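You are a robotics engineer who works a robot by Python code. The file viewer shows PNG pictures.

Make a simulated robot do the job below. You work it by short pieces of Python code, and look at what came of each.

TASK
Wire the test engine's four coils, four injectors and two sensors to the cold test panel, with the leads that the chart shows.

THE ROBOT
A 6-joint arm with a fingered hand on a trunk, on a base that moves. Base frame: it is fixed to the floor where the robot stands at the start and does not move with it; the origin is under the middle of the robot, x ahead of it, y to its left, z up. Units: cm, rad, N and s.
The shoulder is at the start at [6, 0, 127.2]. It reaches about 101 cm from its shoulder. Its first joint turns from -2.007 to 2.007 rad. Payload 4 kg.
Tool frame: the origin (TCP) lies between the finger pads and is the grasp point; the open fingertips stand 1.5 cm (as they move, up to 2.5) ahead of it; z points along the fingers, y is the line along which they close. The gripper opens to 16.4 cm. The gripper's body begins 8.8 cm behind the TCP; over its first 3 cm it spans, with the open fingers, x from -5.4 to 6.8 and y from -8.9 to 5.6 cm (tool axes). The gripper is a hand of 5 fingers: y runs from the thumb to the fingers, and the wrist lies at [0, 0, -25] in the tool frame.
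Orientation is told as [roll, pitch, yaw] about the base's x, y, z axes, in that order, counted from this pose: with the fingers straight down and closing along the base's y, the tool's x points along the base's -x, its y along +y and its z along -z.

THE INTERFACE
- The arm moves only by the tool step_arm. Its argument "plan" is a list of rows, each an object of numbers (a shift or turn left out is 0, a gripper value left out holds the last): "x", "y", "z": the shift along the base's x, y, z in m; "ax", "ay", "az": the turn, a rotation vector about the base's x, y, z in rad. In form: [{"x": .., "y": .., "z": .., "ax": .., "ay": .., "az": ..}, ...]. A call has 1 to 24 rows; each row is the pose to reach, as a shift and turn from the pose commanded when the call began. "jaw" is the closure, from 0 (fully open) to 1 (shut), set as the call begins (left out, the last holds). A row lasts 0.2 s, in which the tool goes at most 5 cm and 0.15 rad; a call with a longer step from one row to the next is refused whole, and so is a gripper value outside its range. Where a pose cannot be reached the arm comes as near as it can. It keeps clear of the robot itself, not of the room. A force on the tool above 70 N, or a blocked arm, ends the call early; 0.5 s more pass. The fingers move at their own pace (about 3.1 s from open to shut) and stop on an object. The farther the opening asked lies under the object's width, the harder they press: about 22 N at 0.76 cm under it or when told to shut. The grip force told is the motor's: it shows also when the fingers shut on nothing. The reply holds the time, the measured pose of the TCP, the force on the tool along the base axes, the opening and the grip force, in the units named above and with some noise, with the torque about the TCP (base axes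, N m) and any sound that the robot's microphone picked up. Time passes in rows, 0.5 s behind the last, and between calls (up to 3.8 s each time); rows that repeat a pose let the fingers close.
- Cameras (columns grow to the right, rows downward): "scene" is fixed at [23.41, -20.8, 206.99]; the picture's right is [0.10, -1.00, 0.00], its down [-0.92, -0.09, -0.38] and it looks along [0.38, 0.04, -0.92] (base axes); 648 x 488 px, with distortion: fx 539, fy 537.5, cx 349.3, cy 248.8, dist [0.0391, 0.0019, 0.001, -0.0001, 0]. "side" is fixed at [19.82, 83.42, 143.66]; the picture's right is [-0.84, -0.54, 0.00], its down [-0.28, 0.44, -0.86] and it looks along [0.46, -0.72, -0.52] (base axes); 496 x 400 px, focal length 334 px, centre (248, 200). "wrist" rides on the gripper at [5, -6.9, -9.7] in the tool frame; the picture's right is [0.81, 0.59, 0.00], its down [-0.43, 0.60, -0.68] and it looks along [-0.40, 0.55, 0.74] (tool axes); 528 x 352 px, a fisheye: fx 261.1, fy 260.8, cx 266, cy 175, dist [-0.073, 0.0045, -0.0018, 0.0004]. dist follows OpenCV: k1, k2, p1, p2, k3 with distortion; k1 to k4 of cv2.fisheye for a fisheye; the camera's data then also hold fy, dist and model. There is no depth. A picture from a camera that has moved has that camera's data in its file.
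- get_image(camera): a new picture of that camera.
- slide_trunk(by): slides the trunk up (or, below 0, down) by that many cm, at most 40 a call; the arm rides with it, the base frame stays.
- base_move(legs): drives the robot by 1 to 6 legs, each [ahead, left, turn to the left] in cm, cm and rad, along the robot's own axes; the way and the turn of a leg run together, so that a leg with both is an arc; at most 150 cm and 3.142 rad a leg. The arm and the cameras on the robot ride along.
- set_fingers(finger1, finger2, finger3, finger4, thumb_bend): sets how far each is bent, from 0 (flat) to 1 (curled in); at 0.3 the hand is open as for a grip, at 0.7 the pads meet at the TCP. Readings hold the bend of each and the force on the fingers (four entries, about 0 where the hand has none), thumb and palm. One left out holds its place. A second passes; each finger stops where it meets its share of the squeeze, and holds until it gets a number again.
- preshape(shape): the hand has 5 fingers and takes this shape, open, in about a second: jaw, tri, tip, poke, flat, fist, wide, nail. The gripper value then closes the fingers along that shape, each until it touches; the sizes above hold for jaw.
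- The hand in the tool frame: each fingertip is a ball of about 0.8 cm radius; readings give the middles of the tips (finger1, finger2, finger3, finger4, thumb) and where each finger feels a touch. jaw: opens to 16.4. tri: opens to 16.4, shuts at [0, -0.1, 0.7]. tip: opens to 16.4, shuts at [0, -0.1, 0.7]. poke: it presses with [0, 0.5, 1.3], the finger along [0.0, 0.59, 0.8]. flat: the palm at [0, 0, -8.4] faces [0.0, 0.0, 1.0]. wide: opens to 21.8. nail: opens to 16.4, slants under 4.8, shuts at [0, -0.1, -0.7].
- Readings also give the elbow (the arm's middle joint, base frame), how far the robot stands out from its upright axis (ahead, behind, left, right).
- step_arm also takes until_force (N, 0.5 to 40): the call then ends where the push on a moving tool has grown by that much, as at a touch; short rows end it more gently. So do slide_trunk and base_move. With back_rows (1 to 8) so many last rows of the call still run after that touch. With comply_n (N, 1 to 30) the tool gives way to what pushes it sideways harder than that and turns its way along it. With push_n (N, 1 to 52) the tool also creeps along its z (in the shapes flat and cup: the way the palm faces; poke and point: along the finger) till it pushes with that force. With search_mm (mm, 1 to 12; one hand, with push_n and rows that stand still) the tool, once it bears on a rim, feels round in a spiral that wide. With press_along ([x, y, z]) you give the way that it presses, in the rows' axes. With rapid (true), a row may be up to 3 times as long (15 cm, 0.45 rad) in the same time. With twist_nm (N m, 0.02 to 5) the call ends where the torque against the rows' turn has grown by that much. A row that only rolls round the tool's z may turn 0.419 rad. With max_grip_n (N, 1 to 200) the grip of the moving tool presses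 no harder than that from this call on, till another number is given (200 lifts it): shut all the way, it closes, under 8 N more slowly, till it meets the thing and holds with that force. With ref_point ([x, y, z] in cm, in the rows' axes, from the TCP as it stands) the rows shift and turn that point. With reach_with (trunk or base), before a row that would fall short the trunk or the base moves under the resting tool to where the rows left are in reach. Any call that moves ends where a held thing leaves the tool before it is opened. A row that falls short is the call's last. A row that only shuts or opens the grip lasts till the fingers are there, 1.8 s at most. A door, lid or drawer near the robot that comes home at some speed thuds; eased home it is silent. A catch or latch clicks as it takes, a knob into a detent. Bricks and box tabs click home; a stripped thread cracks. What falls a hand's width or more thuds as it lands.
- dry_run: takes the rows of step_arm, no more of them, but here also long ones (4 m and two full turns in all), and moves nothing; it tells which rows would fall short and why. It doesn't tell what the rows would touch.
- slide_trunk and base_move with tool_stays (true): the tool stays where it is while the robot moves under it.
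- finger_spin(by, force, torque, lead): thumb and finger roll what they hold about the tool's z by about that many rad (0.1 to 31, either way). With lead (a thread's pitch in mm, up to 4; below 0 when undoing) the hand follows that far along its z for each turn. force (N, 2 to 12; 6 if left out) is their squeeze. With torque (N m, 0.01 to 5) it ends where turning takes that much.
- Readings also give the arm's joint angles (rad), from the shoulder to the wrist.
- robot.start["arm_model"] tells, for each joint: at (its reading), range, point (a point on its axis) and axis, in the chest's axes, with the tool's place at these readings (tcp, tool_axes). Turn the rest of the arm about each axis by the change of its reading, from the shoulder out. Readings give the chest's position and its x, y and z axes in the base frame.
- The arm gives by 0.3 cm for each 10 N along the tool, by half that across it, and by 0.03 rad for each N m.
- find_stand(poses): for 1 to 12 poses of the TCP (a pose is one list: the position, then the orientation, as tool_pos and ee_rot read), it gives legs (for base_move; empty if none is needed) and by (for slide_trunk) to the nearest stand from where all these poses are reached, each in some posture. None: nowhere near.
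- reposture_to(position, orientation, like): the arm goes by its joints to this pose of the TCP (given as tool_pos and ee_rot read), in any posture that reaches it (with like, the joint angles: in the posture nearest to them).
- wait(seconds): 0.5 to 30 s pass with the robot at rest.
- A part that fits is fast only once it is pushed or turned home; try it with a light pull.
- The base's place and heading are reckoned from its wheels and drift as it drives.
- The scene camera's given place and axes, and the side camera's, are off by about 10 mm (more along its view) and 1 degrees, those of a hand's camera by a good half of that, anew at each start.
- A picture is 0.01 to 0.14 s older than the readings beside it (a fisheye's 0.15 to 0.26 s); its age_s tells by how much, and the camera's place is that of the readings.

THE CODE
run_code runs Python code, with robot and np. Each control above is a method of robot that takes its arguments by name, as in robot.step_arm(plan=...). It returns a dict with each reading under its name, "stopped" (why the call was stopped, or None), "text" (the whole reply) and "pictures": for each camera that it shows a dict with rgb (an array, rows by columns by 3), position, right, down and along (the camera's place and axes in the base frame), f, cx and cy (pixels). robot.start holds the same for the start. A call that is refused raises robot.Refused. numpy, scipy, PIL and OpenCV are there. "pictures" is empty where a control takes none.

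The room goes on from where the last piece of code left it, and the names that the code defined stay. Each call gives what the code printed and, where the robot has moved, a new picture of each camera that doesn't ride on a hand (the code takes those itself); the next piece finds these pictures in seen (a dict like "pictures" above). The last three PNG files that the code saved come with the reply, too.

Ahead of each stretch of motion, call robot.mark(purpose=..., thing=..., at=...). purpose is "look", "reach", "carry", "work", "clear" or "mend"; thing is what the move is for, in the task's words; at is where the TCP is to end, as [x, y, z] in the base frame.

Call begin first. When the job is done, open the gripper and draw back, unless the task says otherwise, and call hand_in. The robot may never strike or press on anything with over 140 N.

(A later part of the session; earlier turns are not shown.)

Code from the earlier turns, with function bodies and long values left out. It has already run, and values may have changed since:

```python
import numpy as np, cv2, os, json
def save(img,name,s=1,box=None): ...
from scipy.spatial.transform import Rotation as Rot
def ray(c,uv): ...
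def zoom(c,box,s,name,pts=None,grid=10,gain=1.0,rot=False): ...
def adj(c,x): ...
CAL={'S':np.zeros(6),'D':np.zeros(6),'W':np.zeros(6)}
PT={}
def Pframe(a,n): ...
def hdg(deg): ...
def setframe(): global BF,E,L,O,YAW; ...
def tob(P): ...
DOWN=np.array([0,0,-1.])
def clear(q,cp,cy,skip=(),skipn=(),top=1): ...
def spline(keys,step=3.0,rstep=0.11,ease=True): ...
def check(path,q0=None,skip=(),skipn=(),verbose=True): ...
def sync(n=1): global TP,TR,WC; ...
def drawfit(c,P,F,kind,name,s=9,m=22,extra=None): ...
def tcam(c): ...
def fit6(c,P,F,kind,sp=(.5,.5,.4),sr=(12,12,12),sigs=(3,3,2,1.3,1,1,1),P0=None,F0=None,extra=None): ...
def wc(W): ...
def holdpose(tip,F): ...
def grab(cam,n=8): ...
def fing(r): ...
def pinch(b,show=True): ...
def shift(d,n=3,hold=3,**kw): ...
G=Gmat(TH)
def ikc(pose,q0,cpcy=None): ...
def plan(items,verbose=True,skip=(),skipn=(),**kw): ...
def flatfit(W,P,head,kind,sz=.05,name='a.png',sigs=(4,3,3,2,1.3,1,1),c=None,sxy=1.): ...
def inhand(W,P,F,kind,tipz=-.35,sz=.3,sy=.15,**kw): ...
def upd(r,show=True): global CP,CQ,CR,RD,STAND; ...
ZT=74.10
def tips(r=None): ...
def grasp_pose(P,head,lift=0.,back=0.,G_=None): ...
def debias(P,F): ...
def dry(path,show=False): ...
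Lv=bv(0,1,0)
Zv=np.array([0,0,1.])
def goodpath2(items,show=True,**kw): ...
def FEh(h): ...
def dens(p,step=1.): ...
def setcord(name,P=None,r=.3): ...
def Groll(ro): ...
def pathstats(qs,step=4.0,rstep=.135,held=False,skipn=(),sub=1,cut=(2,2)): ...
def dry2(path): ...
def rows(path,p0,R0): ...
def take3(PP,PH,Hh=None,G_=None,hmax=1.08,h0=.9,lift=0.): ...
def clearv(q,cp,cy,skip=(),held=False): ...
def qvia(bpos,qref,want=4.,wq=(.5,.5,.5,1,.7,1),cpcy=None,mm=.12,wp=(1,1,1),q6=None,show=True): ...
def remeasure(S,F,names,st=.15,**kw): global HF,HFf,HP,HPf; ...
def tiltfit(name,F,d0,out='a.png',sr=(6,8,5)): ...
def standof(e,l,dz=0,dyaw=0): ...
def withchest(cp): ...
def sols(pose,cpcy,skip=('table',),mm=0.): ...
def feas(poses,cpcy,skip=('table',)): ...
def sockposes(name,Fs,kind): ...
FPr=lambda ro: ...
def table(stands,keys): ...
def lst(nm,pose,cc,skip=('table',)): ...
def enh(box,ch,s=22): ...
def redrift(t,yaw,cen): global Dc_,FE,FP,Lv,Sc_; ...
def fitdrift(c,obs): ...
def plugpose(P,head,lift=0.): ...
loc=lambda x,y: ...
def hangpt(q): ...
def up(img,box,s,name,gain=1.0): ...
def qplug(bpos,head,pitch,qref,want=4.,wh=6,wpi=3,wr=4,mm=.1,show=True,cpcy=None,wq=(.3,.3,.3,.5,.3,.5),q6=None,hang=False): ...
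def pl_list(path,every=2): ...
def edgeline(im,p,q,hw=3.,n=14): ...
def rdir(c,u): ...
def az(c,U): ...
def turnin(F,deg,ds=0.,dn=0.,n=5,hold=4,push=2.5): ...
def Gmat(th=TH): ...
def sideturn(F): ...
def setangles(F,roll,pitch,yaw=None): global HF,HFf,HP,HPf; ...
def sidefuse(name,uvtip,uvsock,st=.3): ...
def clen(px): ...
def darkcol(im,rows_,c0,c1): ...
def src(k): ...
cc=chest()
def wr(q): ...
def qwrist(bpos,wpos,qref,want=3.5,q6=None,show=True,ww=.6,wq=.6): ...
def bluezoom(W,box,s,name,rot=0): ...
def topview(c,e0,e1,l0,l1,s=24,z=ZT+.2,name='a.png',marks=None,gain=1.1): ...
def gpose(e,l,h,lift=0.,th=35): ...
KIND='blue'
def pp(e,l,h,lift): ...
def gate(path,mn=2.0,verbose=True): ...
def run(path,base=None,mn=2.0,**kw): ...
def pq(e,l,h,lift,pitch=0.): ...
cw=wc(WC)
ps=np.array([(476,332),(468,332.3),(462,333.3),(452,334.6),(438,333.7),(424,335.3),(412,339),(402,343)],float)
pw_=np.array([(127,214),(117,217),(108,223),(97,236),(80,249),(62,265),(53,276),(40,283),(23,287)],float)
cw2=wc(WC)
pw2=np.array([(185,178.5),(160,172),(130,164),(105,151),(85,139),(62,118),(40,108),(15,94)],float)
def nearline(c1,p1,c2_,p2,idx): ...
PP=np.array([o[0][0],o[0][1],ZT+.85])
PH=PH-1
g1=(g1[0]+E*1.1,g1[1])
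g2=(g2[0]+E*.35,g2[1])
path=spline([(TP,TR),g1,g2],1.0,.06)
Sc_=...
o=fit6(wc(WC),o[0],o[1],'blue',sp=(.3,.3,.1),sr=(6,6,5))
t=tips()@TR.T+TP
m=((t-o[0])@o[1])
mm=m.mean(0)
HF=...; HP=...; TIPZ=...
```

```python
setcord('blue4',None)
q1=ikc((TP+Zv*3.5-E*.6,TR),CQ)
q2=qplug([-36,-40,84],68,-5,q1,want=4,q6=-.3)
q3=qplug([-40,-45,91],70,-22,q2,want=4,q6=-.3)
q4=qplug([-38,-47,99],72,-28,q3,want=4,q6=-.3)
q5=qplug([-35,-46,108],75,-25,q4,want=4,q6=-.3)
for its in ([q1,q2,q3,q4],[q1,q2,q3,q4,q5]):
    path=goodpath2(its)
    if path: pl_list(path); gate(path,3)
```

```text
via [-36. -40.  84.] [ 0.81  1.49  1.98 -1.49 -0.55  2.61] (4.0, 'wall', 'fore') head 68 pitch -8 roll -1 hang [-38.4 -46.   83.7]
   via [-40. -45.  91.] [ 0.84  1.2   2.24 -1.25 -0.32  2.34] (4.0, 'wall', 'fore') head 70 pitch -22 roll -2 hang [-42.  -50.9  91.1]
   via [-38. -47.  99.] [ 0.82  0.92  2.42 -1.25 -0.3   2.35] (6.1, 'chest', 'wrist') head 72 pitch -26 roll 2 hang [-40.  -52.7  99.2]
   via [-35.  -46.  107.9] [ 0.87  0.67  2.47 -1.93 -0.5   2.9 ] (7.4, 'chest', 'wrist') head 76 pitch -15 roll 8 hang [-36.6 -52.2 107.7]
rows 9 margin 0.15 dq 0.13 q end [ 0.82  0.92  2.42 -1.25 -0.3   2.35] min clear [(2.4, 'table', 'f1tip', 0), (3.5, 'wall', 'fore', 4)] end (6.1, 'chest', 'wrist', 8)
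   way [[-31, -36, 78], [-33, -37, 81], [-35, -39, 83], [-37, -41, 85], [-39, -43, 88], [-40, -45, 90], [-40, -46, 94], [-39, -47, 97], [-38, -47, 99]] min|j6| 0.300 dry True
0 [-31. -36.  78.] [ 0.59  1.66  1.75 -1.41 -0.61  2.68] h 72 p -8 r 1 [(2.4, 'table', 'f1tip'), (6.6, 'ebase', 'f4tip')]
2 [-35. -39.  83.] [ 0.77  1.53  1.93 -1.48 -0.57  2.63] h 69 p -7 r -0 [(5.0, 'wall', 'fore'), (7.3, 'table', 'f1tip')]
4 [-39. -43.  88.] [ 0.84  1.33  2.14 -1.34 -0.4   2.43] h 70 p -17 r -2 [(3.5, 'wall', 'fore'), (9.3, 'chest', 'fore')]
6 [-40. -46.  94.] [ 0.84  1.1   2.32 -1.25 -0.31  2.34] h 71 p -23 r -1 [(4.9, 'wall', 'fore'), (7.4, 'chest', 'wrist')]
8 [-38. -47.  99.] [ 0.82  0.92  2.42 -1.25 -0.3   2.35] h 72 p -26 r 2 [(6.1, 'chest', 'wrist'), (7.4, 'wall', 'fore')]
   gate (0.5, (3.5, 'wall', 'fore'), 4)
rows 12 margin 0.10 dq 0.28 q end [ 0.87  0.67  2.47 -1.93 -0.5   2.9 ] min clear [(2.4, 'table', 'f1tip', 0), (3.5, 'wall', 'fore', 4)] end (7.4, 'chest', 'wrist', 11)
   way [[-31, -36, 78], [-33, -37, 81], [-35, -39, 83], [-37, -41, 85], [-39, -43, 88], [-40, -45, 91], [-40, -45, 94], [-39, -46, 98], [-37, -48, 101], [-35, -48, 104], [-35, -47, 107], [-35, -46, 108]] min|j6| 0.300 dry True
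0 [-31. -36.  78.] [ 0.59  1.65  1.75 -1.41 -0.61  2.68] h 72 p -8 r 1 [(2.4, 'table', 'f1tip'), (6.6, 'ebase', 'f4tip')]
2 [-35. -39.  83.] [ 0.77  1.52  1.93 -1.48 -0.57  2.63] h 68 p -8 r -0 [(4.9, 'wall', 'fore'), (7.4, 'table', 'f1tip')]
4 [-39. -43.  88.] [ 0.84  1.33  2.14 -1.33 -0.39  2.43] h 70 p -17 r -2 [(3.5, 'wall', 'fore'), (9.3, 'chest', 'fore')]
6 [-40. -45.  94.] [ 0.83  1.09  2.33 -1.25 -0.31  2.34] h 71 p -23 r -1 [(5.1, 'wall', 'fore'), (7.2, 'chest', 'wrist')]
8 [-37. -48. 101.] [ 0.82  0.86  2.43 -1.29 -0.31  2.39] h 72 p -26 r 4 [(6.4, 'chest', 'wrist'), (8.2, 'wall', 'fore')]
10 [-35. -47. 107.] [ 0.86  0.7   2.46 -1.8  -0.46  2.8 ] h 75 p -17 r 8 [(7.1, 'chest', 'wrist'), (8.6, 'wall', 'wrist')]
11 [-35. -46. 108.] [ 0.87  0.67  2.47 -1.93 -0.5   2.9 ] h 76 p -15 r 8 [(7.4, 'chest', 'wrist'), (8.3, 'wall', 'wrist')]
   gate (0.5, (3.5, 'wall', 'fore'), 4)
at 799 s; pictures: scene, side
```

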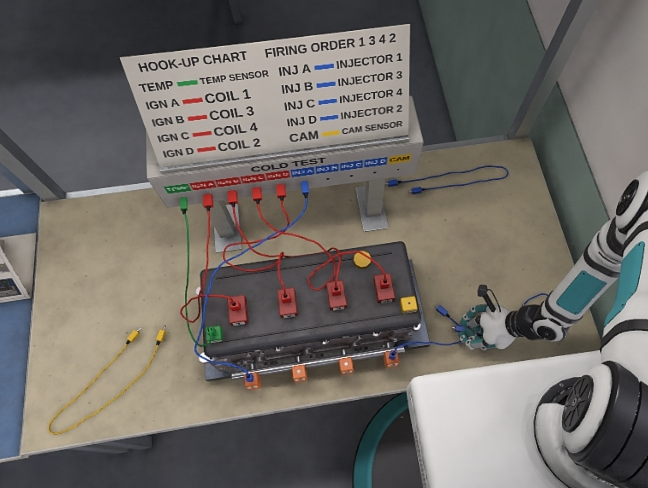

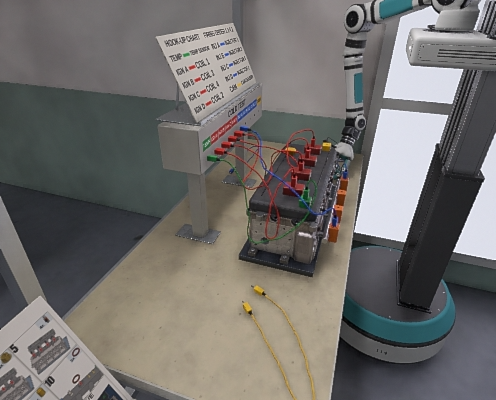

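```python
path=plan([q1,q2,q3],verbose=False,step=2.4,rstep=.1)
if dry(path):
    robot.mark(purpose='carry',thing="second blue lead's plug: lift its strand out from under the other lead",at=path[-1][0].round(1).tolist())
    r=run(path,mn=3); fing(r); sync(8); save(WC['rgb'],'a.png',2); S_=grab('scene',8); Sc_=adj(S_,CAL['S']); zoom(Sc_,(420,270,590,375),6,'b.png',gain=1.1)
```

```text
gate (0.5, (3.5, 'wall', 'fore'), 6)
t=801.9 q [ 0.85  1.2   2.25 -1.26 -0.32  2.34] stop:  ['touch: [[0.66, -0.08, 0.38], -, -, [-0.76, -0.24, 0.42], -]', 'stops so far: 1']
   err [-0.02 -0.06 -0.06] [0.03 0.13 0.26] bench [-40.01 -45.05  90.95]
   bend 0.69 0.7 f1 [ 1.29 -0.08  0.78] f4 [-1.22 -0.09  0.69] forces [7.7, 0.0, 0.0, 7.6, 0.0, 0.1] F bench [-0.1 -0.7  0.5]
at 802 s; pictures: scene, side, a.png, b.png
```

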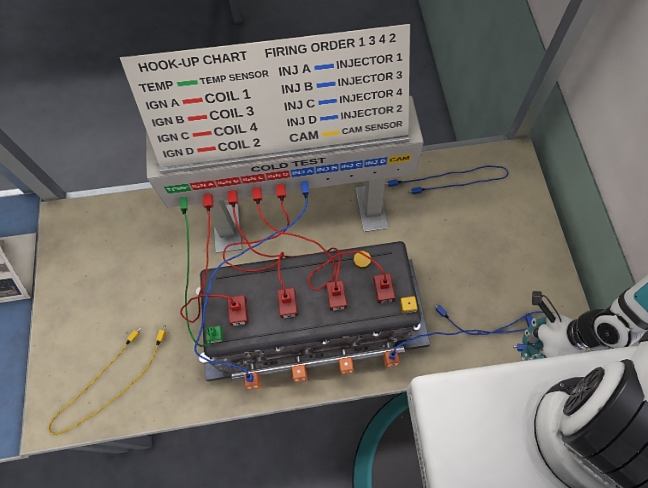

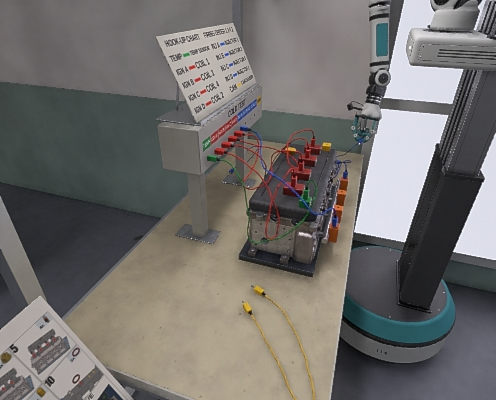

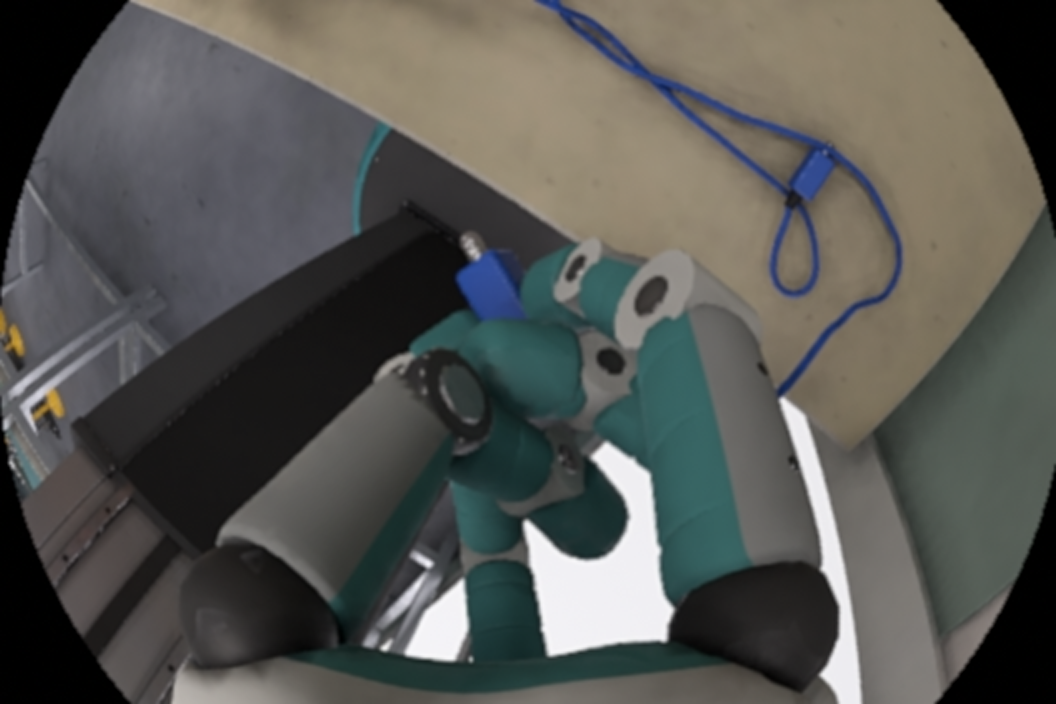

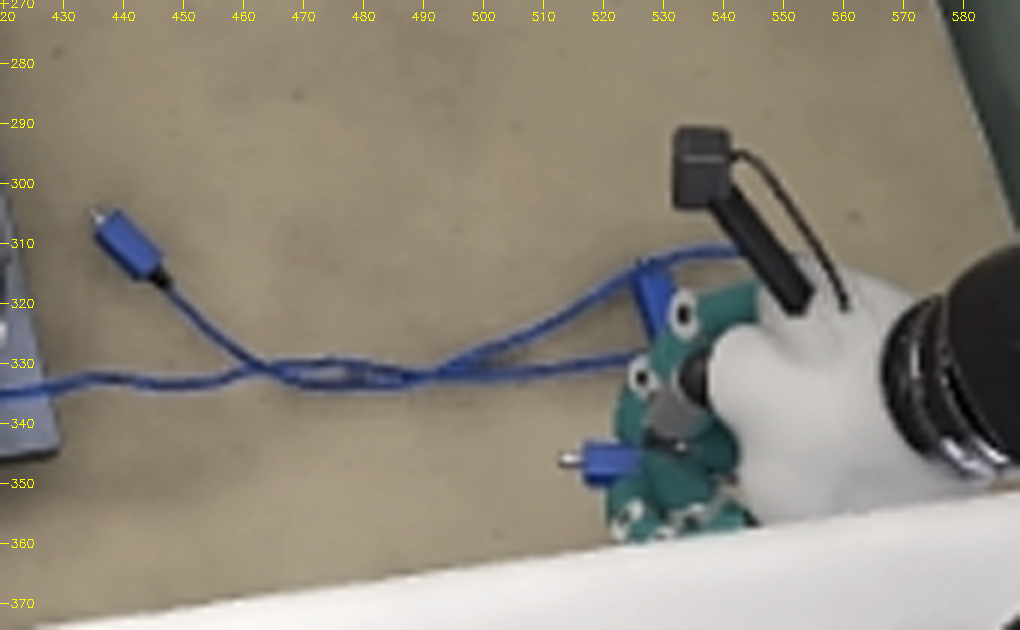

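```python
q4=qplug([-31,-49,96],68,-25,CQ,want=4.5,q6=-.25)
q5=qplug([-23,-48,102],72,-35,q4,want=4.5,q6=-.2)
q6_=qplug([-24,-44,109],85,-45,q5,want=4.5)
path=goodpath2([q4,q5,q6_])
if path: pl_list(path); gate(path,3)
```

```text
via [-31. -49.  96.] [ 0.69  1.01  2.22 -1.39 -0.29  2.7 ] (9.1, 'wall', 'fore') head 68 pitch -27 roll 2 hang [-33.3 -54.5  96.2]
   via [-23. -48. 102.] [ 0.48  0.82  2.23 -1.44 -0.2   2.9 ] (13.5, 'wall', 'wrist') head 72 pitch -33 roll 7 hang [-25.2 -53.3 102.3]
   via [-24. -44. 109.] [ 0.19  0.57  2.39 -1.14  0.12  2.66] (18.9, 'panel', 'cam') head 85 pitch -49 roll 6 hang [-24.9 -48.5 109.7]
rows 10 margin 0.10 dq 0.13 q end [ 0.19  0.57  2.39 -1.14  0.12  2.66] min clear [(4.6, 'wall', 'fore', 0), (6.2, 'wall', 'fore', 1)] end (18.9, 'panel', 'cam', 9)
   way [[-38, -46, 92], [-36, -48, 93], [-33, -49, 95], [-30, -49, 97], [-27, -49, 99], [-24, -48, 101], [-22, -47, 104], [-21, -46, 106], [-23, -45, 108], [-24, -44, 109]] min|j6| 0.050 dry True
0 [-38. -46.  92.] [ 0.82  1.17  2.24 -1.29 -0.31  2.42] h 70 p -23 r -2 [(4.6, 'wall', 'fore'), (9.4, 'chest', 'fore')]
2 [-33. -49.  95.] [ 0.72  1.05  2.22 -1.38 -0.3   2.65] h 68 p -26 r 1 [(8.0, 'wall', 'fore'), (12.4, 'chest', 'wrist')]
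4 [-27. -49.  99.] [ 0.59  0.92  2.22 -1.43 -0.25  2.84] h 68 p -29 r 4 [(11.0, 'wall', 'wrist'), (15.8, 'chest', 'wrist')]
6 [-22. -47. 104.] [ 0.42  0.77  2.24 -1.42 -0.16  2.89] h 75 p -35 r 9 [(15.3, 'wall', 'wrist'), (19.8, 'chest', 'wrist')]
8 [-23. -45. 108.] [ 0.23  0.6   2.36 -1.2   0.07  2.71] h 83 p -47 r 7 [(18.5, 'panel', 'cam'), (20.1, 'chest', 'wrist')]
9 [-24. -44. 109.] [ 0.19  0.57  2.39 -1.14  0.12  2.66] h 85 p -49 r 6 [(18.9, 'panel', 'cam'), (19.7, 'chest', 'wrist')]
   gate (1.6, (4.6, 'wall', 'fore'), 0)
at 802 s; pictures: scene, side
```

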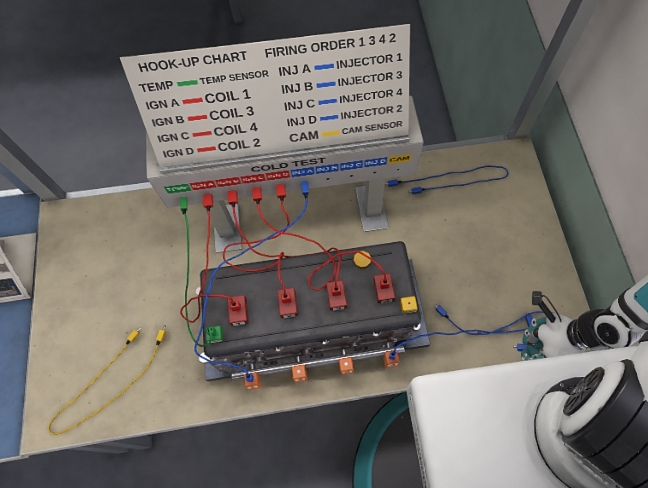

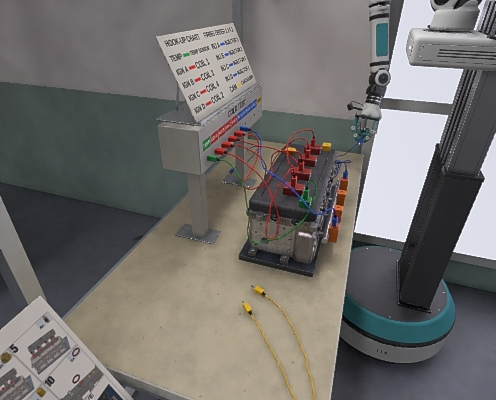

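```python
q5=qplug([-23.5,-48,102],74,-38,[.46,.82,2.23,-1.0,-.22,2.5],want=4.5,q6=-.22,wr=1.5,wq=(.3,.3,.3,1.5,.3,1))
q6_=qplug([-25,-43,109],90,-48,[.25,.6,2.35,-.3,-.25,1.8],want=4.5,q6=-.25,wr=1,wpi=1,wq=(.3,.3,.3,1.5,.3,1))
path=goodpath2([q4,q5,q6_])
if path:
    pl_list(path)
    robot.mark(purpose='carry',thing="second blue lead's plug: lift its cord over the other lead's plug",at=path[-1][0].round(1).tolist())
    r=run(path,mn=3); fing(r); sync(8); save(WC['rgb'],'a.png',2); S_=grab('scene',8); Sc_=adj(S_,CAL['S']); zoom(Sc_,(420,250,590,375),6,'b.png',gain=1.1)
    D_=grab('side',8); Dc_=adj(D_,CAL['D']); zoom(Dc_,(290,70,380,190),8,'c.png',gain=1.1)
```

```text
via [-23.5 -48.  102. ] [ 0.48  0.81  2.28 -1.01 -0.22  2.43] (14.0, 'wall', 'wrist') head 74 pitch -34 roll 10 hang [-25.6 -53.3 102.4]
   via [-24.6 -43.1 108.5] [ 0.39  0.59  2.47 -0.99 -0.25  2.21] (15.1, 'chest', 'wrist') head 91 pitch -36 roll 15 hang [-25.4 -48.6 109. ]
rows 9 margin 0.10 dq 0.20 q end [ 0.39  0.59  2.47 -0.99 -0.25  2.21] min clear [(4.7, 'wall', 'fore', 0), (6.3, 'wall', 'fore', 1)] end (15.1, 'chest', 'wrist', 8)
   way [[-38, -46, 92], [-35, -48, 93], [-32, -49, 95], [-29, -49, 97], [-26, -49, 99], [-23, -48, 102], [-23, -46, 105], [-24, -44, 107], [-25, -43, 109]] min|j6| 0.219 dry True
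0 [-38. -46.  92.] [ 0.82  1.17  2.23 -1.32 -0.31  2.47] h 69 p -23 r -2 [(4.7, 'wall', 'fore'), (9.5, 'chest', 'fore')]
2 [-32. -49.  95.] [ 0.71  1.04  2.22 -1.39 -0.29  2.7 ] h 67 p -26 r 1 [(8.4, 'wall', 'fore'), (12.6, 'chest', 'wrist')]
4 [-26. -49.  99.] [ 0.55  0.9   2.24 -1.15 -0.24  2.56] h 70 p -32 r 7 [(12.0, 'wall', 'wrist'), (16.1, 'chest', 'wrist')]
6 [-23. -46. 105.] [ 0.43  0.73  2.33 -1.   -0.22  2.34] h 81 p -35 r 13 [(15.7, 'wall', 'wrist'), (17.7, 'chest', 'wrist')]
8 [-25. -43. 109.] [ 0.39  0.59  2.47 -0.99 -0.25  2.21] h 91 p -36 r 15 [(15.1, 'chest', 'wrist'), (18.4, 'wall', 'wrist')]
   gate (1.7, (4.7, 'wall', 'fore'), 0)
t=804.1 q [ 0.39  0.57  2.48 -0.97 -0.25  2.19] stop:  ['touch: [[0.68, -0.11, 0.41], -, -, [-0.72, -0.21, 0.4], -]', 'stops so far: 1']
   err [-0.15 -0.14  0.15] [-0.31 -0.37 -0.21] bench [-24.73 -43.23 108.67]
   bend 0.69 0.7 f1 [ 1.29 -0.08  0.78] f4 [-1.22 -0.09  0.69] forces [7.5, 0.0, 0.0, 7.5, 0.0, 0.1] F bench [-0.2  0.8  0.1]
at 806 s; pictures: scene, side, a.png, b.png, c.png
```

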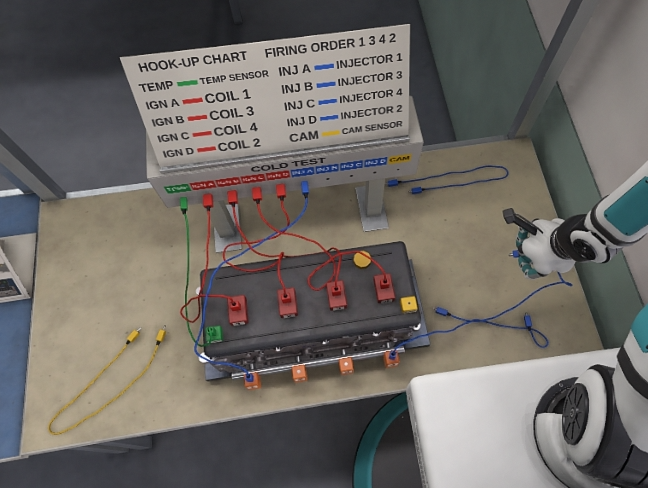

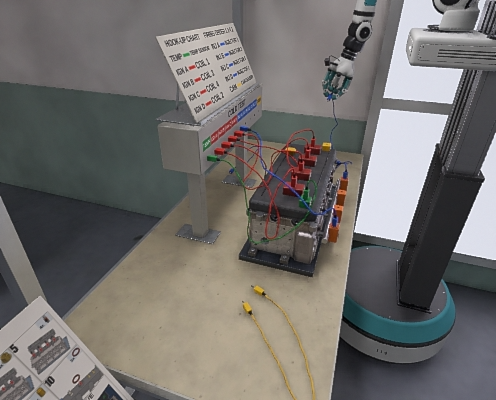

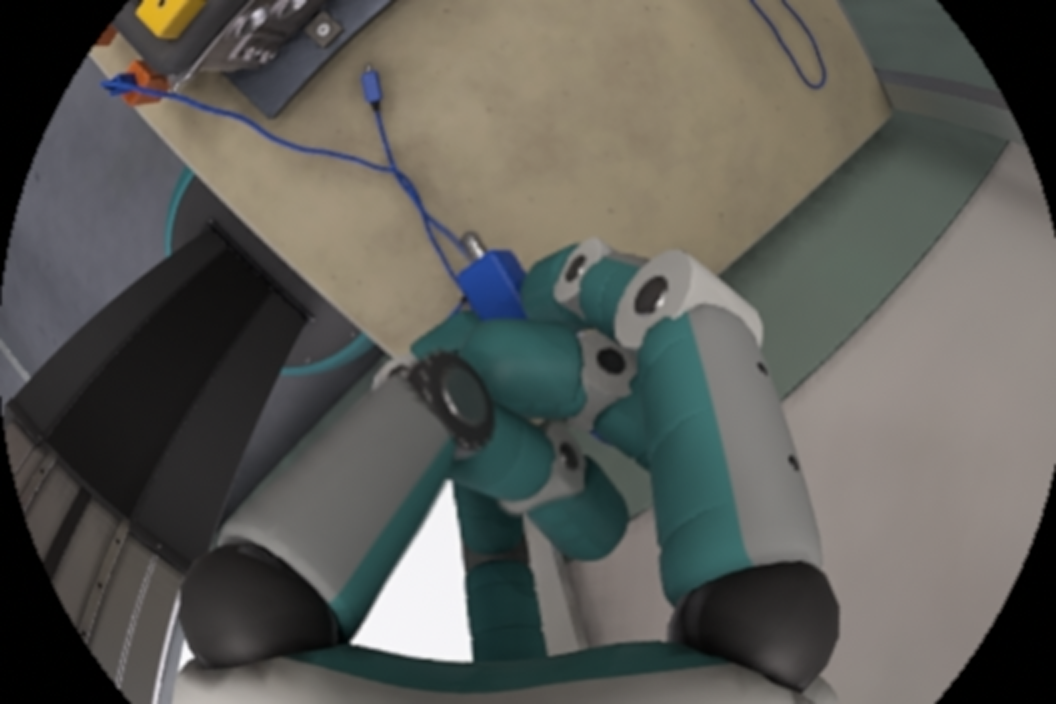

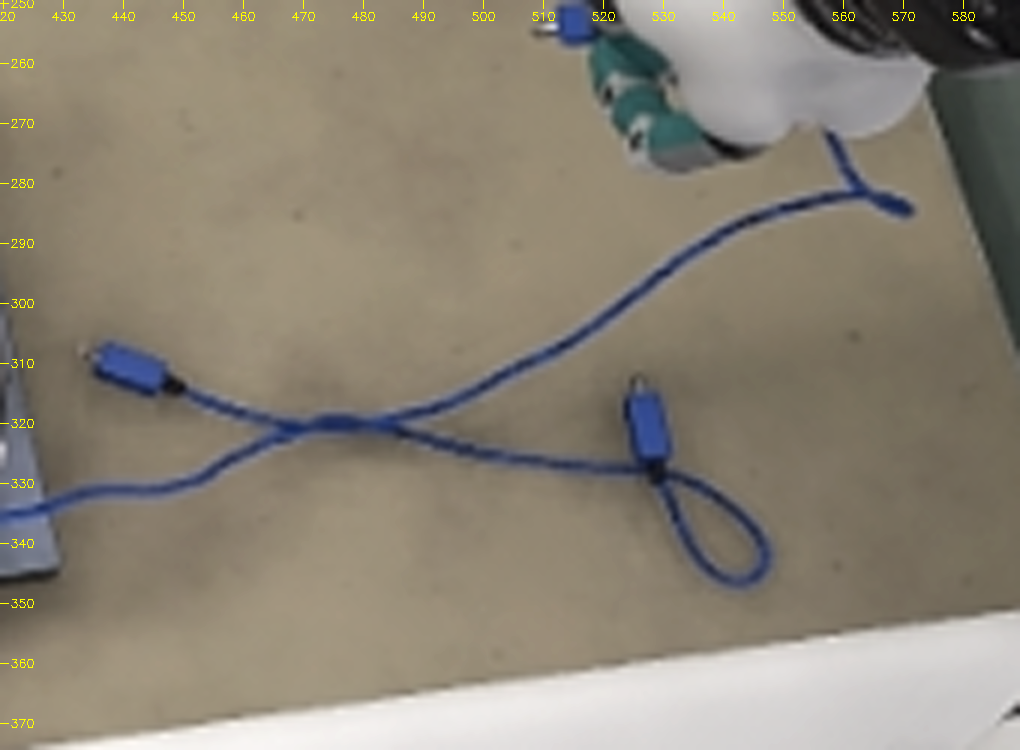

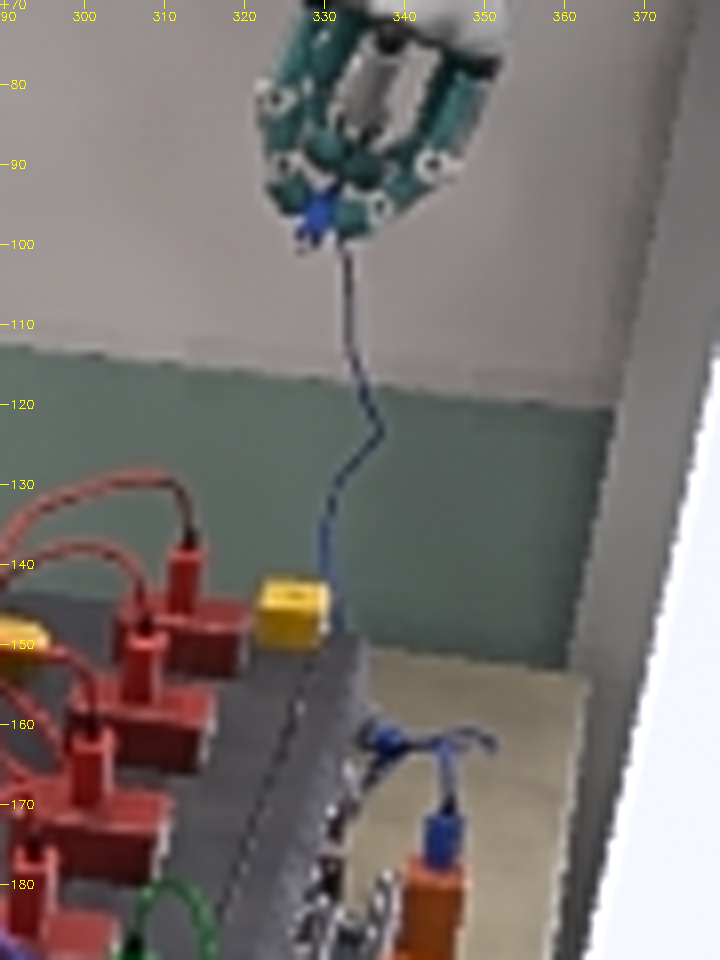

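```python
setcord('blue4',dens(np.array([[-36.3,-16.5,90],[-35.5,-17.5,92],[-34.5,-21,90.5],[-33.3,-27,86],[-32.5,-33,81],[-30,-38,77]]),1.5),.4)
HPf,HFf=inhand(WC,HP,HF,KIND,tipz=TIPZ,sz=.15,sr=(4,4,4))[:2]; HP,HF=debias(HPf,HFf)
S=PT['i3']
for h in (-20,-28,-35): lst('i3 %d'%h,holdpose(S+Zv*2,FEh(h)),cc)
F=FEh(-30); g=holdpose(S+Zv*2.2,F); g=(g[0]-np.array([.3,-.7,0])@np.array([E,Lv,Zv]),g[1])
qI=ikc(g,[-1.49,1.49,1.76,1.75,-.94,.13]); print(qI,clear(qI,*cc,top=3),wr(qI))
qa=qwrist([-35,-40,101],[-35,-36,124],[.1,.85,2.42,-.3,-.3,1.7],q6=-.25,wq=1.5,ww=.3)
qb=qwrist([-42,-30,95],[-41,-20,117],[-.6,1.08,2.36,1.0,-.45,1.0],q6=-.3,wq=1.5,ww=.4)
qc=qwrist([-46,-17,93],[-50,-2,111],[-1.25,1.3,2.1,1.6,-.7,.45],q6=-.3,wq=1.5,ww=.3)
qd=qwrist([-43,-8,91],[-56,4,106],[-1.5,1.45,1.85,1.7,-.85,.25],q6=-.3,wq=1.5,ww=.2)
path=goodpath2([qa,qb,qc,qd,qI])
if path: pl_list(path); gate(path)
```

```text
in hand: shift [-0.24  0.08 -0.11] roll,pitch,yaw [ 0.1 -3.1 -3.2] sd [0.04, 0.04, 0.09, 1.34, 1.53, 0.96] cost 41 co [0.3, 0.0] tips [[-0.25, 1.2, 0.16], [-0.16, -1.31, 0.08]]
i3 -20     0.10 [-1.46  1.42  1.86 -1.5   0.89 -2.9 ] cl 2.9 sum -4.4 | 0.50 [-1.46  1.42  1.86  1.65 -0.89  0.24] cl 2.9 sum 1.9
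i3 -28     0.02 [-1.44  1.42  1.79 -1.32  0.89 -2.99] cl 2.9 sum -4.3 | 0.51 [-1.44  1.42  1.79  1.82 -0.89  0.16] cl 2.9 sum 2.0
i3 -35     0.51 [-1.42  1.42  1.73  1.97 -0.9   0.08] cl 2.9 sum 2.1
[-1.45  1.42  1.75  1.9  -0.9   0.1 ] [(3.1, 'i3', 'f4tip'), (3.4, 'elugs', 'f1tip'), (3.4, 'engine', 'f1tip')] [-54.6   4.5 106. ]
   via [-34.5 -40.2  99.9] wrist [-33.4 -34.6 124.3] [ 0.03  0.87  2.45  1.01 -0.25  1.7 ] (13.0, 'chest', 'wrist')
   via [-42.  -30.   94.8] wrist [-41.5 -19.9 117.9] [-0.65  1.11  2.39  1.27 -0.32  1.  ] (7.0, 'cam', 'cam')
   via [-45.8 -17.   92.9] wrist [-51.2  -1.8 112.3] [-1.32  1.24  2.05  2.42 -0.57  0.45] (5.3, 'Pi4', 'f1dip')
   via [-42.9  -8.   90.9] wrist [-57.7   4.  107.5] [-1.53  1.37  1.81  2.15 -0.82  0.25] (4.8, 'i3', 'f1tip')
rows 32 margin 0.09 dq 0.29 q end [-1.45  1.42  1.75  1.9  -0.9   0.1 ] min clear [(3.1, 'i3', 'f4tip', 31), (3.3, 'i3', 'f4tip', 30)] end (3.1, 'i3', 'f4tip', 31)
   way [[-25, -43, 108], [-25, -44, 106], [-28, -44, 104], [-33, -42, 101], [-37, -36, 98], [-40, -33, 96], [-42, -30, 95], [-42, -24, 94], [-46, -15, 92], [-44, -10, 91], [-38, -6, 91]] min|j6| 0.248 dry True
0 [-25. -43. 108.] [ 0.38  0.59  2.47 -0.87 -0.25  2.18] h 85 p -31 r 15 [(15.0, 'chest', 'wrist'), (18.6, 'wall', 'wrist')]
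2 [-25. -44. 107.] [ 0.36  0.63  2.47 -0.54 -0.25  2.13] h 70 p -30 r 13 [(15.3, 'chest', 'wrist'), (19.4, 'wall', 'wrist')]
4 [-26. -44. 106.] [ 0.32  0.67  2.47 -0.18 -0.25  2.07] h 55 p -31 r 11 [(15.3, 'chest', 'wrist'), (20.5, 'cam', 'f4dip')]
6 [-28. -44. 104.] [ 0.27  0.72  2.46  0.2  -0.25  2.  ] h 41 p -33 r 10 [(14.7, 'chest', 'wrist'), (19.4, 'cam', 'f4pip')]
8 [-31. -43. 102.] [ 0.18  0.78  2.45  0.65 -0.25  1.88] h 27 p -38 r 8 [(14.1, 'chest', 'wrist'), (17.1, 'cam', 'f4pip')]
10 [-35. -39.  99.] [-0.01  0.9   2.44  1.05 -0.25  1.65] h 30 p -47 r 7 [(12.8, 'chest', 'wrist'), (13.1, 'engine', 'f4pip')]
12 [-37. -36.  98.] [-0.16  0.96  2.43  1.12 -0.26  1.48] h 44 p -52 r 4 [(11.6, 'blue4~7', 'f4tip'), (11.6, 'blue4~8', 'f4tip')]
14 [-39. -34.  97.] [-0.3   1.01  2.42  1.15 -0.27  1.34] h 59 p -55 r 2 [(8.7, 'cam', 'cam'), (9.6, 'arcs', 'cam')]
16 [-40. -32.  96.] [-0.45  1.06  2.41  1.18 -0.29  1.19] h 73 p -58 r -1 [(6.0, 'cam', 'cam'), (7.8, 'engine', 'cam')]
18 [-42. -30.  95.] [-0.61  1.11  2.39  1.25 -0.31  1.04] h 88 p -60 r -3 [(6.4, 'cam', 'cam'), (7.1, 'engine', 'cam')]
20 [-42. -27.  94.] [-0.89  1.16  2.3   1.63 -0.38  0.8 ] h 96 p -67 r -0 [(4.8, 'blue4~4', 'f1dip'), (5.0, 'blue4~3', 'f1dip')]
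22 [-44. -21.  93.] [-1.17  1.2   2.14  2.21 -0.49  0.57] h 94 p -73 r 7 [(3.9, 'Pi4', 'f1dip'), (4.0, 'blue4~0', 'f1dip')]
24 [-46. -15.  92.] [-1.37  1.26  2.    2.41 -0.62  0.4 ] h 103 p -77 r 7 [(5.5, 'Pi4', 'f1tip'), (6.1, 'blue4~0', 'f1tip')]
26 [-45. -12.  91.] [-1.48  1.32  1.9   2.31 -0.72  0.33] h 118 p -81 r 7 [(6.7, 'Pi4', 'f1tip'), (7.2, 'i3', 'f1tip')]
28 [-43.  -8.  91.] [-1.53  1.37  1.82  2.17 -0.81  0.26] h 133 p -85 r 6 [(5.0, 'i3', 'f1tip'), (8.0, 'rail', 'f1tip')]
30 [-38.  -6.  91.] [-1.47  1.41  1.76  1.96 -0.88  0.13] h 147 p -89 r 1 [(3.3, 'i3', 'f4tip'), (4.7, 'elugs', 'f1tip')]
31 [-37.  -5.  91.] [-1.45  1.42  1.75  1.9  -0.9   0.1 ] h 150 p -90 r -0 [(3.1, 'i3', 'f4tip'), (3.3, 'elugs', 'f1tip')]
   gate (3.9, (5.9, 'cam', 'cam'), 17)
at 806 s; pictures: scene, side
```

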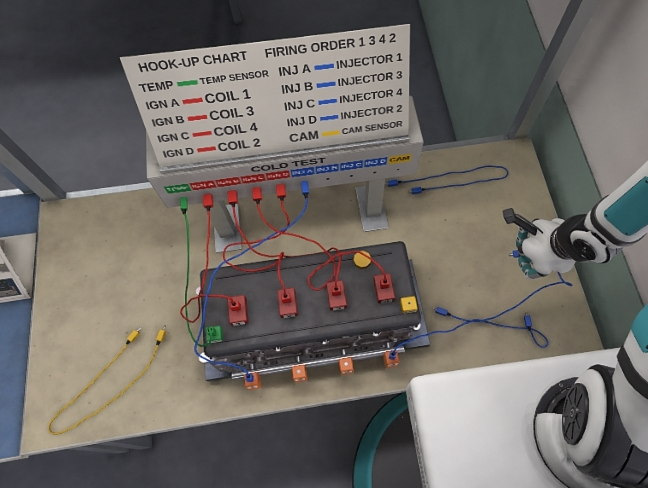

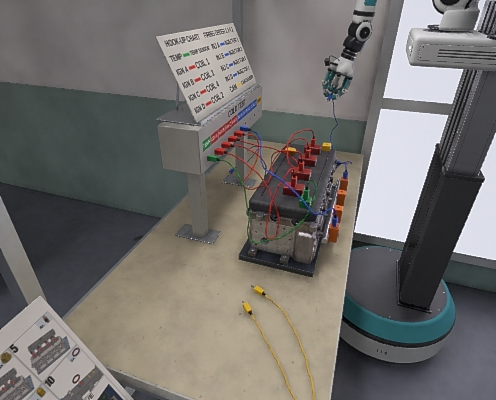

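```python
qa=qplug([-34,-38,103],88,-55,[-.1,.8,2.44,.9,-.25,.9],want=4,q6=-.22,wr=1,wpi=1,wh=4,wq=(.3,.3,.3,1.,.3,.3))
qb=qplug([-42,-29,95.5],105,-65,[-.7,1.08,2.37,1.4,-.35,.65],want=4,q6=-.3,wr=1,wpi=2,wq=(.3,.3,2,1.,.3,.3))
qc=qplug([-46,-17,93],122,-78,[-1.3,1.25,2.08,1.9,-.6,.35],want=4,q6=-.3,wr=2,wpi=2)
qd=qplug([-43,-8.5,91],140,-87,[-1.5,1.4,1.83,1.95,-.82,.18],want=4,q6=-.3)
path=goodpath2([qa,qb,qc,qd,qI])
if path:
    pl_list(path,3)
    if gate(path,3):
        robot.mark(purpose='carry',thing='blue plug to injector 3',at=path[-1][0].round(1).tolist())
        r=run(path,mn=3); fing(r); sync(10); save(WC['rgb'],'a.png',2); S_=grab('scene',8); Sc_=adj(S_,CAL['S']); zoom(Sc_,(330,270,570,385),5,'b.png',gain=1.1)
        D_=grab('side',8); Dc_=adj(D_,CAL['D']); zoom(Dc_,(320,150,375,215),14,'c.png',gain=1.2)
```

```text
via [-34.  -38.  102.9] [-0.33  0.85  2.47  1.47 -0.5   0.54] (7.8, 'arcs', 'cam') head 88 pitch -67 roll 2 hang [-34.1 -41.  104.2]
   via [-42.  -29.   95.5] [-0.82  1.12  2.39  1.4  -0.39  0.81] (5.3, 'chest', 'wrist') head 105 pitch -66 roll -5 hang [-40.6 -31.8  96.8]
   via [-46. -17.  93.] [-1.44  1.24  2.11  2.13 -0.55  0.39] (6.1, 'Pi4', 'f1tip') head 122 pitch -77 roll 1 hang [-45.  -18.6  94.4]
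   via [-43.   -8.5  91. ] [-1.54  1.37  1.83  2.13 -0.82  0.14] (4.9, 'i3', 'f1tip') head 140 pitch -87 roll 0 hang [-42.3  -8.9  92.6]
rows 22 margin 0.09 dq 0.30 q end [-1.45  1.42  1.75  1.9  -0.9   0.1 ] min clear [(3.1, 'i3', 'f4tip', 21), (3.4, 'i3', 'f1tip', 20)] end (3.1, 'i3', 'f4tip', 21)
   dry: would fall short: row 15, 16, 17, 18, 19, 20, 21, 22 (row 15: the arm would meet the robot's body; short by 2.3 cm and 0.07 rad; another posture of the arm reaches the last pose; with reach_with the robot looks for a place from which the rows are in reach)
fingertips at the last pose, as now bent (base frame): [[47.2, -17.1, 90.2], [43.9, -17.0, 91.1], [44.0, -18.1, 91.3], [46.4, -19.5, 90.1], [45
   way [[-24, -43, 109], [-21, -44, 109], [-22, -45, 108], [-26, -44, 106], [-32, -40, 104], [-36, -35, 100], [-41, -30, 96], [-43, -24, 94], [-46, -17, 93], [-44, -11, 91], [-39, -6, 91]] min|j6| 0.272 dry False
at 806 s; pictures: scene, side
```

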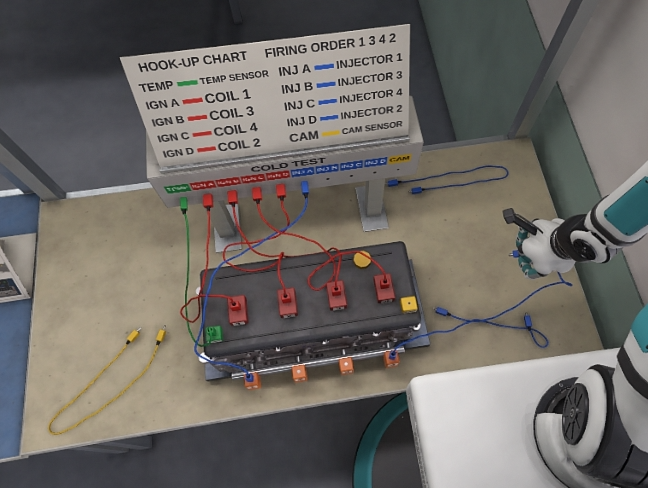

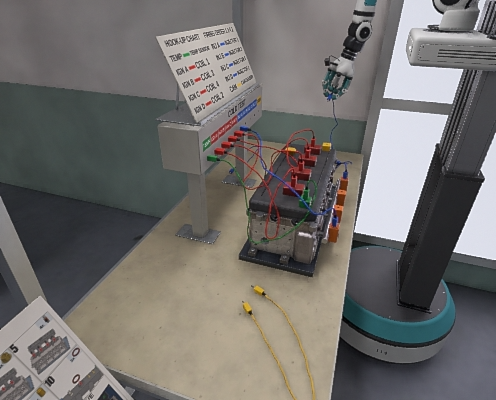

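```python
qa=qplug([-33.5,-38.5,102.5],82,-55,[-.1,.8,2.44,.7,-.25,1.1],want=4,q6=-.22,wr=.5,wpi=3,wh=4,wq=(.3,.3,.3,1.,.3,.3))
qb=np.array([-.65,1.11,2.39,1.27,-.32,.95]); qc=np.array([-1.32,1.24,2.05,2.35,-.57,.42]); qd=np.array([-1.53,1.37,1.81,2.15,-.82,.22])
path=goodpath2([qa,qb,qc,qd,qI])
if path:
    pl_list(path,3)
    if gate(path,3):
        robot.mark(purpose='carry',thing='blue plug to injector 3',at=path[-1][0].round(1).tolist())
        r=run(path,mn=3); fing(r); sync(10); save(WC['rgb'],'a.png',2); S_=grab('scene',8); Sc_=adj(S_,CAL['S']); zoom(Sc_,(330,270,570,385),5,'b.png',gain=1.1)
        D_=grab('side',8); Dc_=adj(D_,CAL['D']); zoom(Dc_,(320,150,375,215),14,'c.png',gain=1.2)
```

```text
via [-33.4 -38.5 102.4] [-0.1   0.79  2.47  1.35 -0.29  0.5 ] (10.2, 'arcs', 'cam') head 82 pitch -54 roll -1 hang [-33.8 -42.7 103.4]
rows 25 margin 0.09 dq 0.29 q end [-1.45  1.42  1.75  1.9  -0.9   0.1 ] min clear [(3.1, 'blue4~2', 'f1dip', 15), (3.1, 'i3', 'f4tip', 24)] end (3.1, 'i3', 'f4tip', 24)
   way [[-24, -44, 109], [-24, -46, 109], [-25, -47, 108], [-28, -45, 106], [-33, -40, 103], [-37, -35, 99], [-42, -31, 95], [-41, -25, 93], [-44, -20, 93], [-45, -14, 92], [-44, -10, 91], [-42, -7, 91], [-37, -5, 91]] min|j6| 0.250 dry True
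0 [-24. -44. 109.] [ 0.39  0.58  2.47 -0.8  -0.25  2.05] h 88 p -33 r 16 [(15.1, 'chest', 'wrist'), (18.4, 'wall', 'wrist')]
3 [-24. -47. 108.] [ 0.33  0.6   2.47  0.06 -0.26  1.36] h 82 p -41 r 16 [(15.4, 'chest', 'wrist'), (18.6, 'wall', 'f2pip')]
6 [-28. -45. 106.] [ 0.17  0.67  2.47  0.93 -0.27  0.76] h 76 p -49 r 8 [(15.1, 'chest', 'wrist'), (19.0, 'arcs', 'cam')]
9 [-34. -37. 101.] [-0.17  0.84  2.46  1.35 -0.29  0.54] h 84 p -55 r -3 [(8.4, 'arcs', 'cam'), (10.7, 'Pc4', 'cam')]
12 [-42. -31.  95.] [-0.61  1.1   2.39  1.27 -0.32  0.94] h 92 p -60 r -5 [(6.8, 'cam', 'cam'), (7.3, 'engine', 'cam')]
15 [-42. -23.  93.] [-1.09  1.2   2.2   1.94 -0.45  0.66] h 99 p -71 r 4 [(3.1, 'blue4~2', 'f1dip'), (3.2, 'blue4~1', 'f1dip')]
18 [-45. -14.  92.] [-1.4   1.28  1.98  2.33 -0.64  0.36] h 111 p -78 r 6 [(5.1, 'Pi4', 'f1tip'), (5.8, 'blue4~0', 'f1tip')]
21 [-43.  -8.  91.] [-1.53  1.36  1.83  2.18 -0.8   0.24] h 133 p -85 r 5 [(5.2, 'i3', 'f1tip'), (8.2, 'rail', 'f1tip')]
24 [-37.  -5.  91.] [-1.45  1.42  1.75  1.9  -0.9   0.1 ] h 150 p -90 r -0 [(3.1, 'i3', 'f4tip'), (3.3, 'elugs', 'f1tip')]
   gate (3.7, (6.7, 'Pi4', 'cam'), 14)
   gate (3.7, (6.7, 'Pi4', 'cam'), 14)
t=809.0 q [-0.61  1.1   2.39  1.29 -0.31  0.93] stop:  ['touch: [[0.73, -0.19, 0.34], -, -, [-0.6, -0.21, 0.42], -]', 'stops so far: 1']
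t=812.7 q [-1.45  1.41  1.76  1.89 -0.89  0.11] stop:  ['touch: [[0.81, -0.11, 0.42], -, -, [-0.59, -0.18, 0.38], -]', 'stops so far: 1']
   err [0.09 0.17 0.07] [0.04 0.15 0.17] bench [-36.91  -4.95  90.65]
   bend 0.69 0.7 f1 [ 1.33 -0.05  0.69] f4 [-1.21 -0.22  0.6 ] forces [6.9, 0.0, 0.0, 6.8, 0.0, 0.0] F bench [ 0.5 -0.1 -0.2]
at 813 s; pictures: scene, side, a.png, b.png, c.png
```

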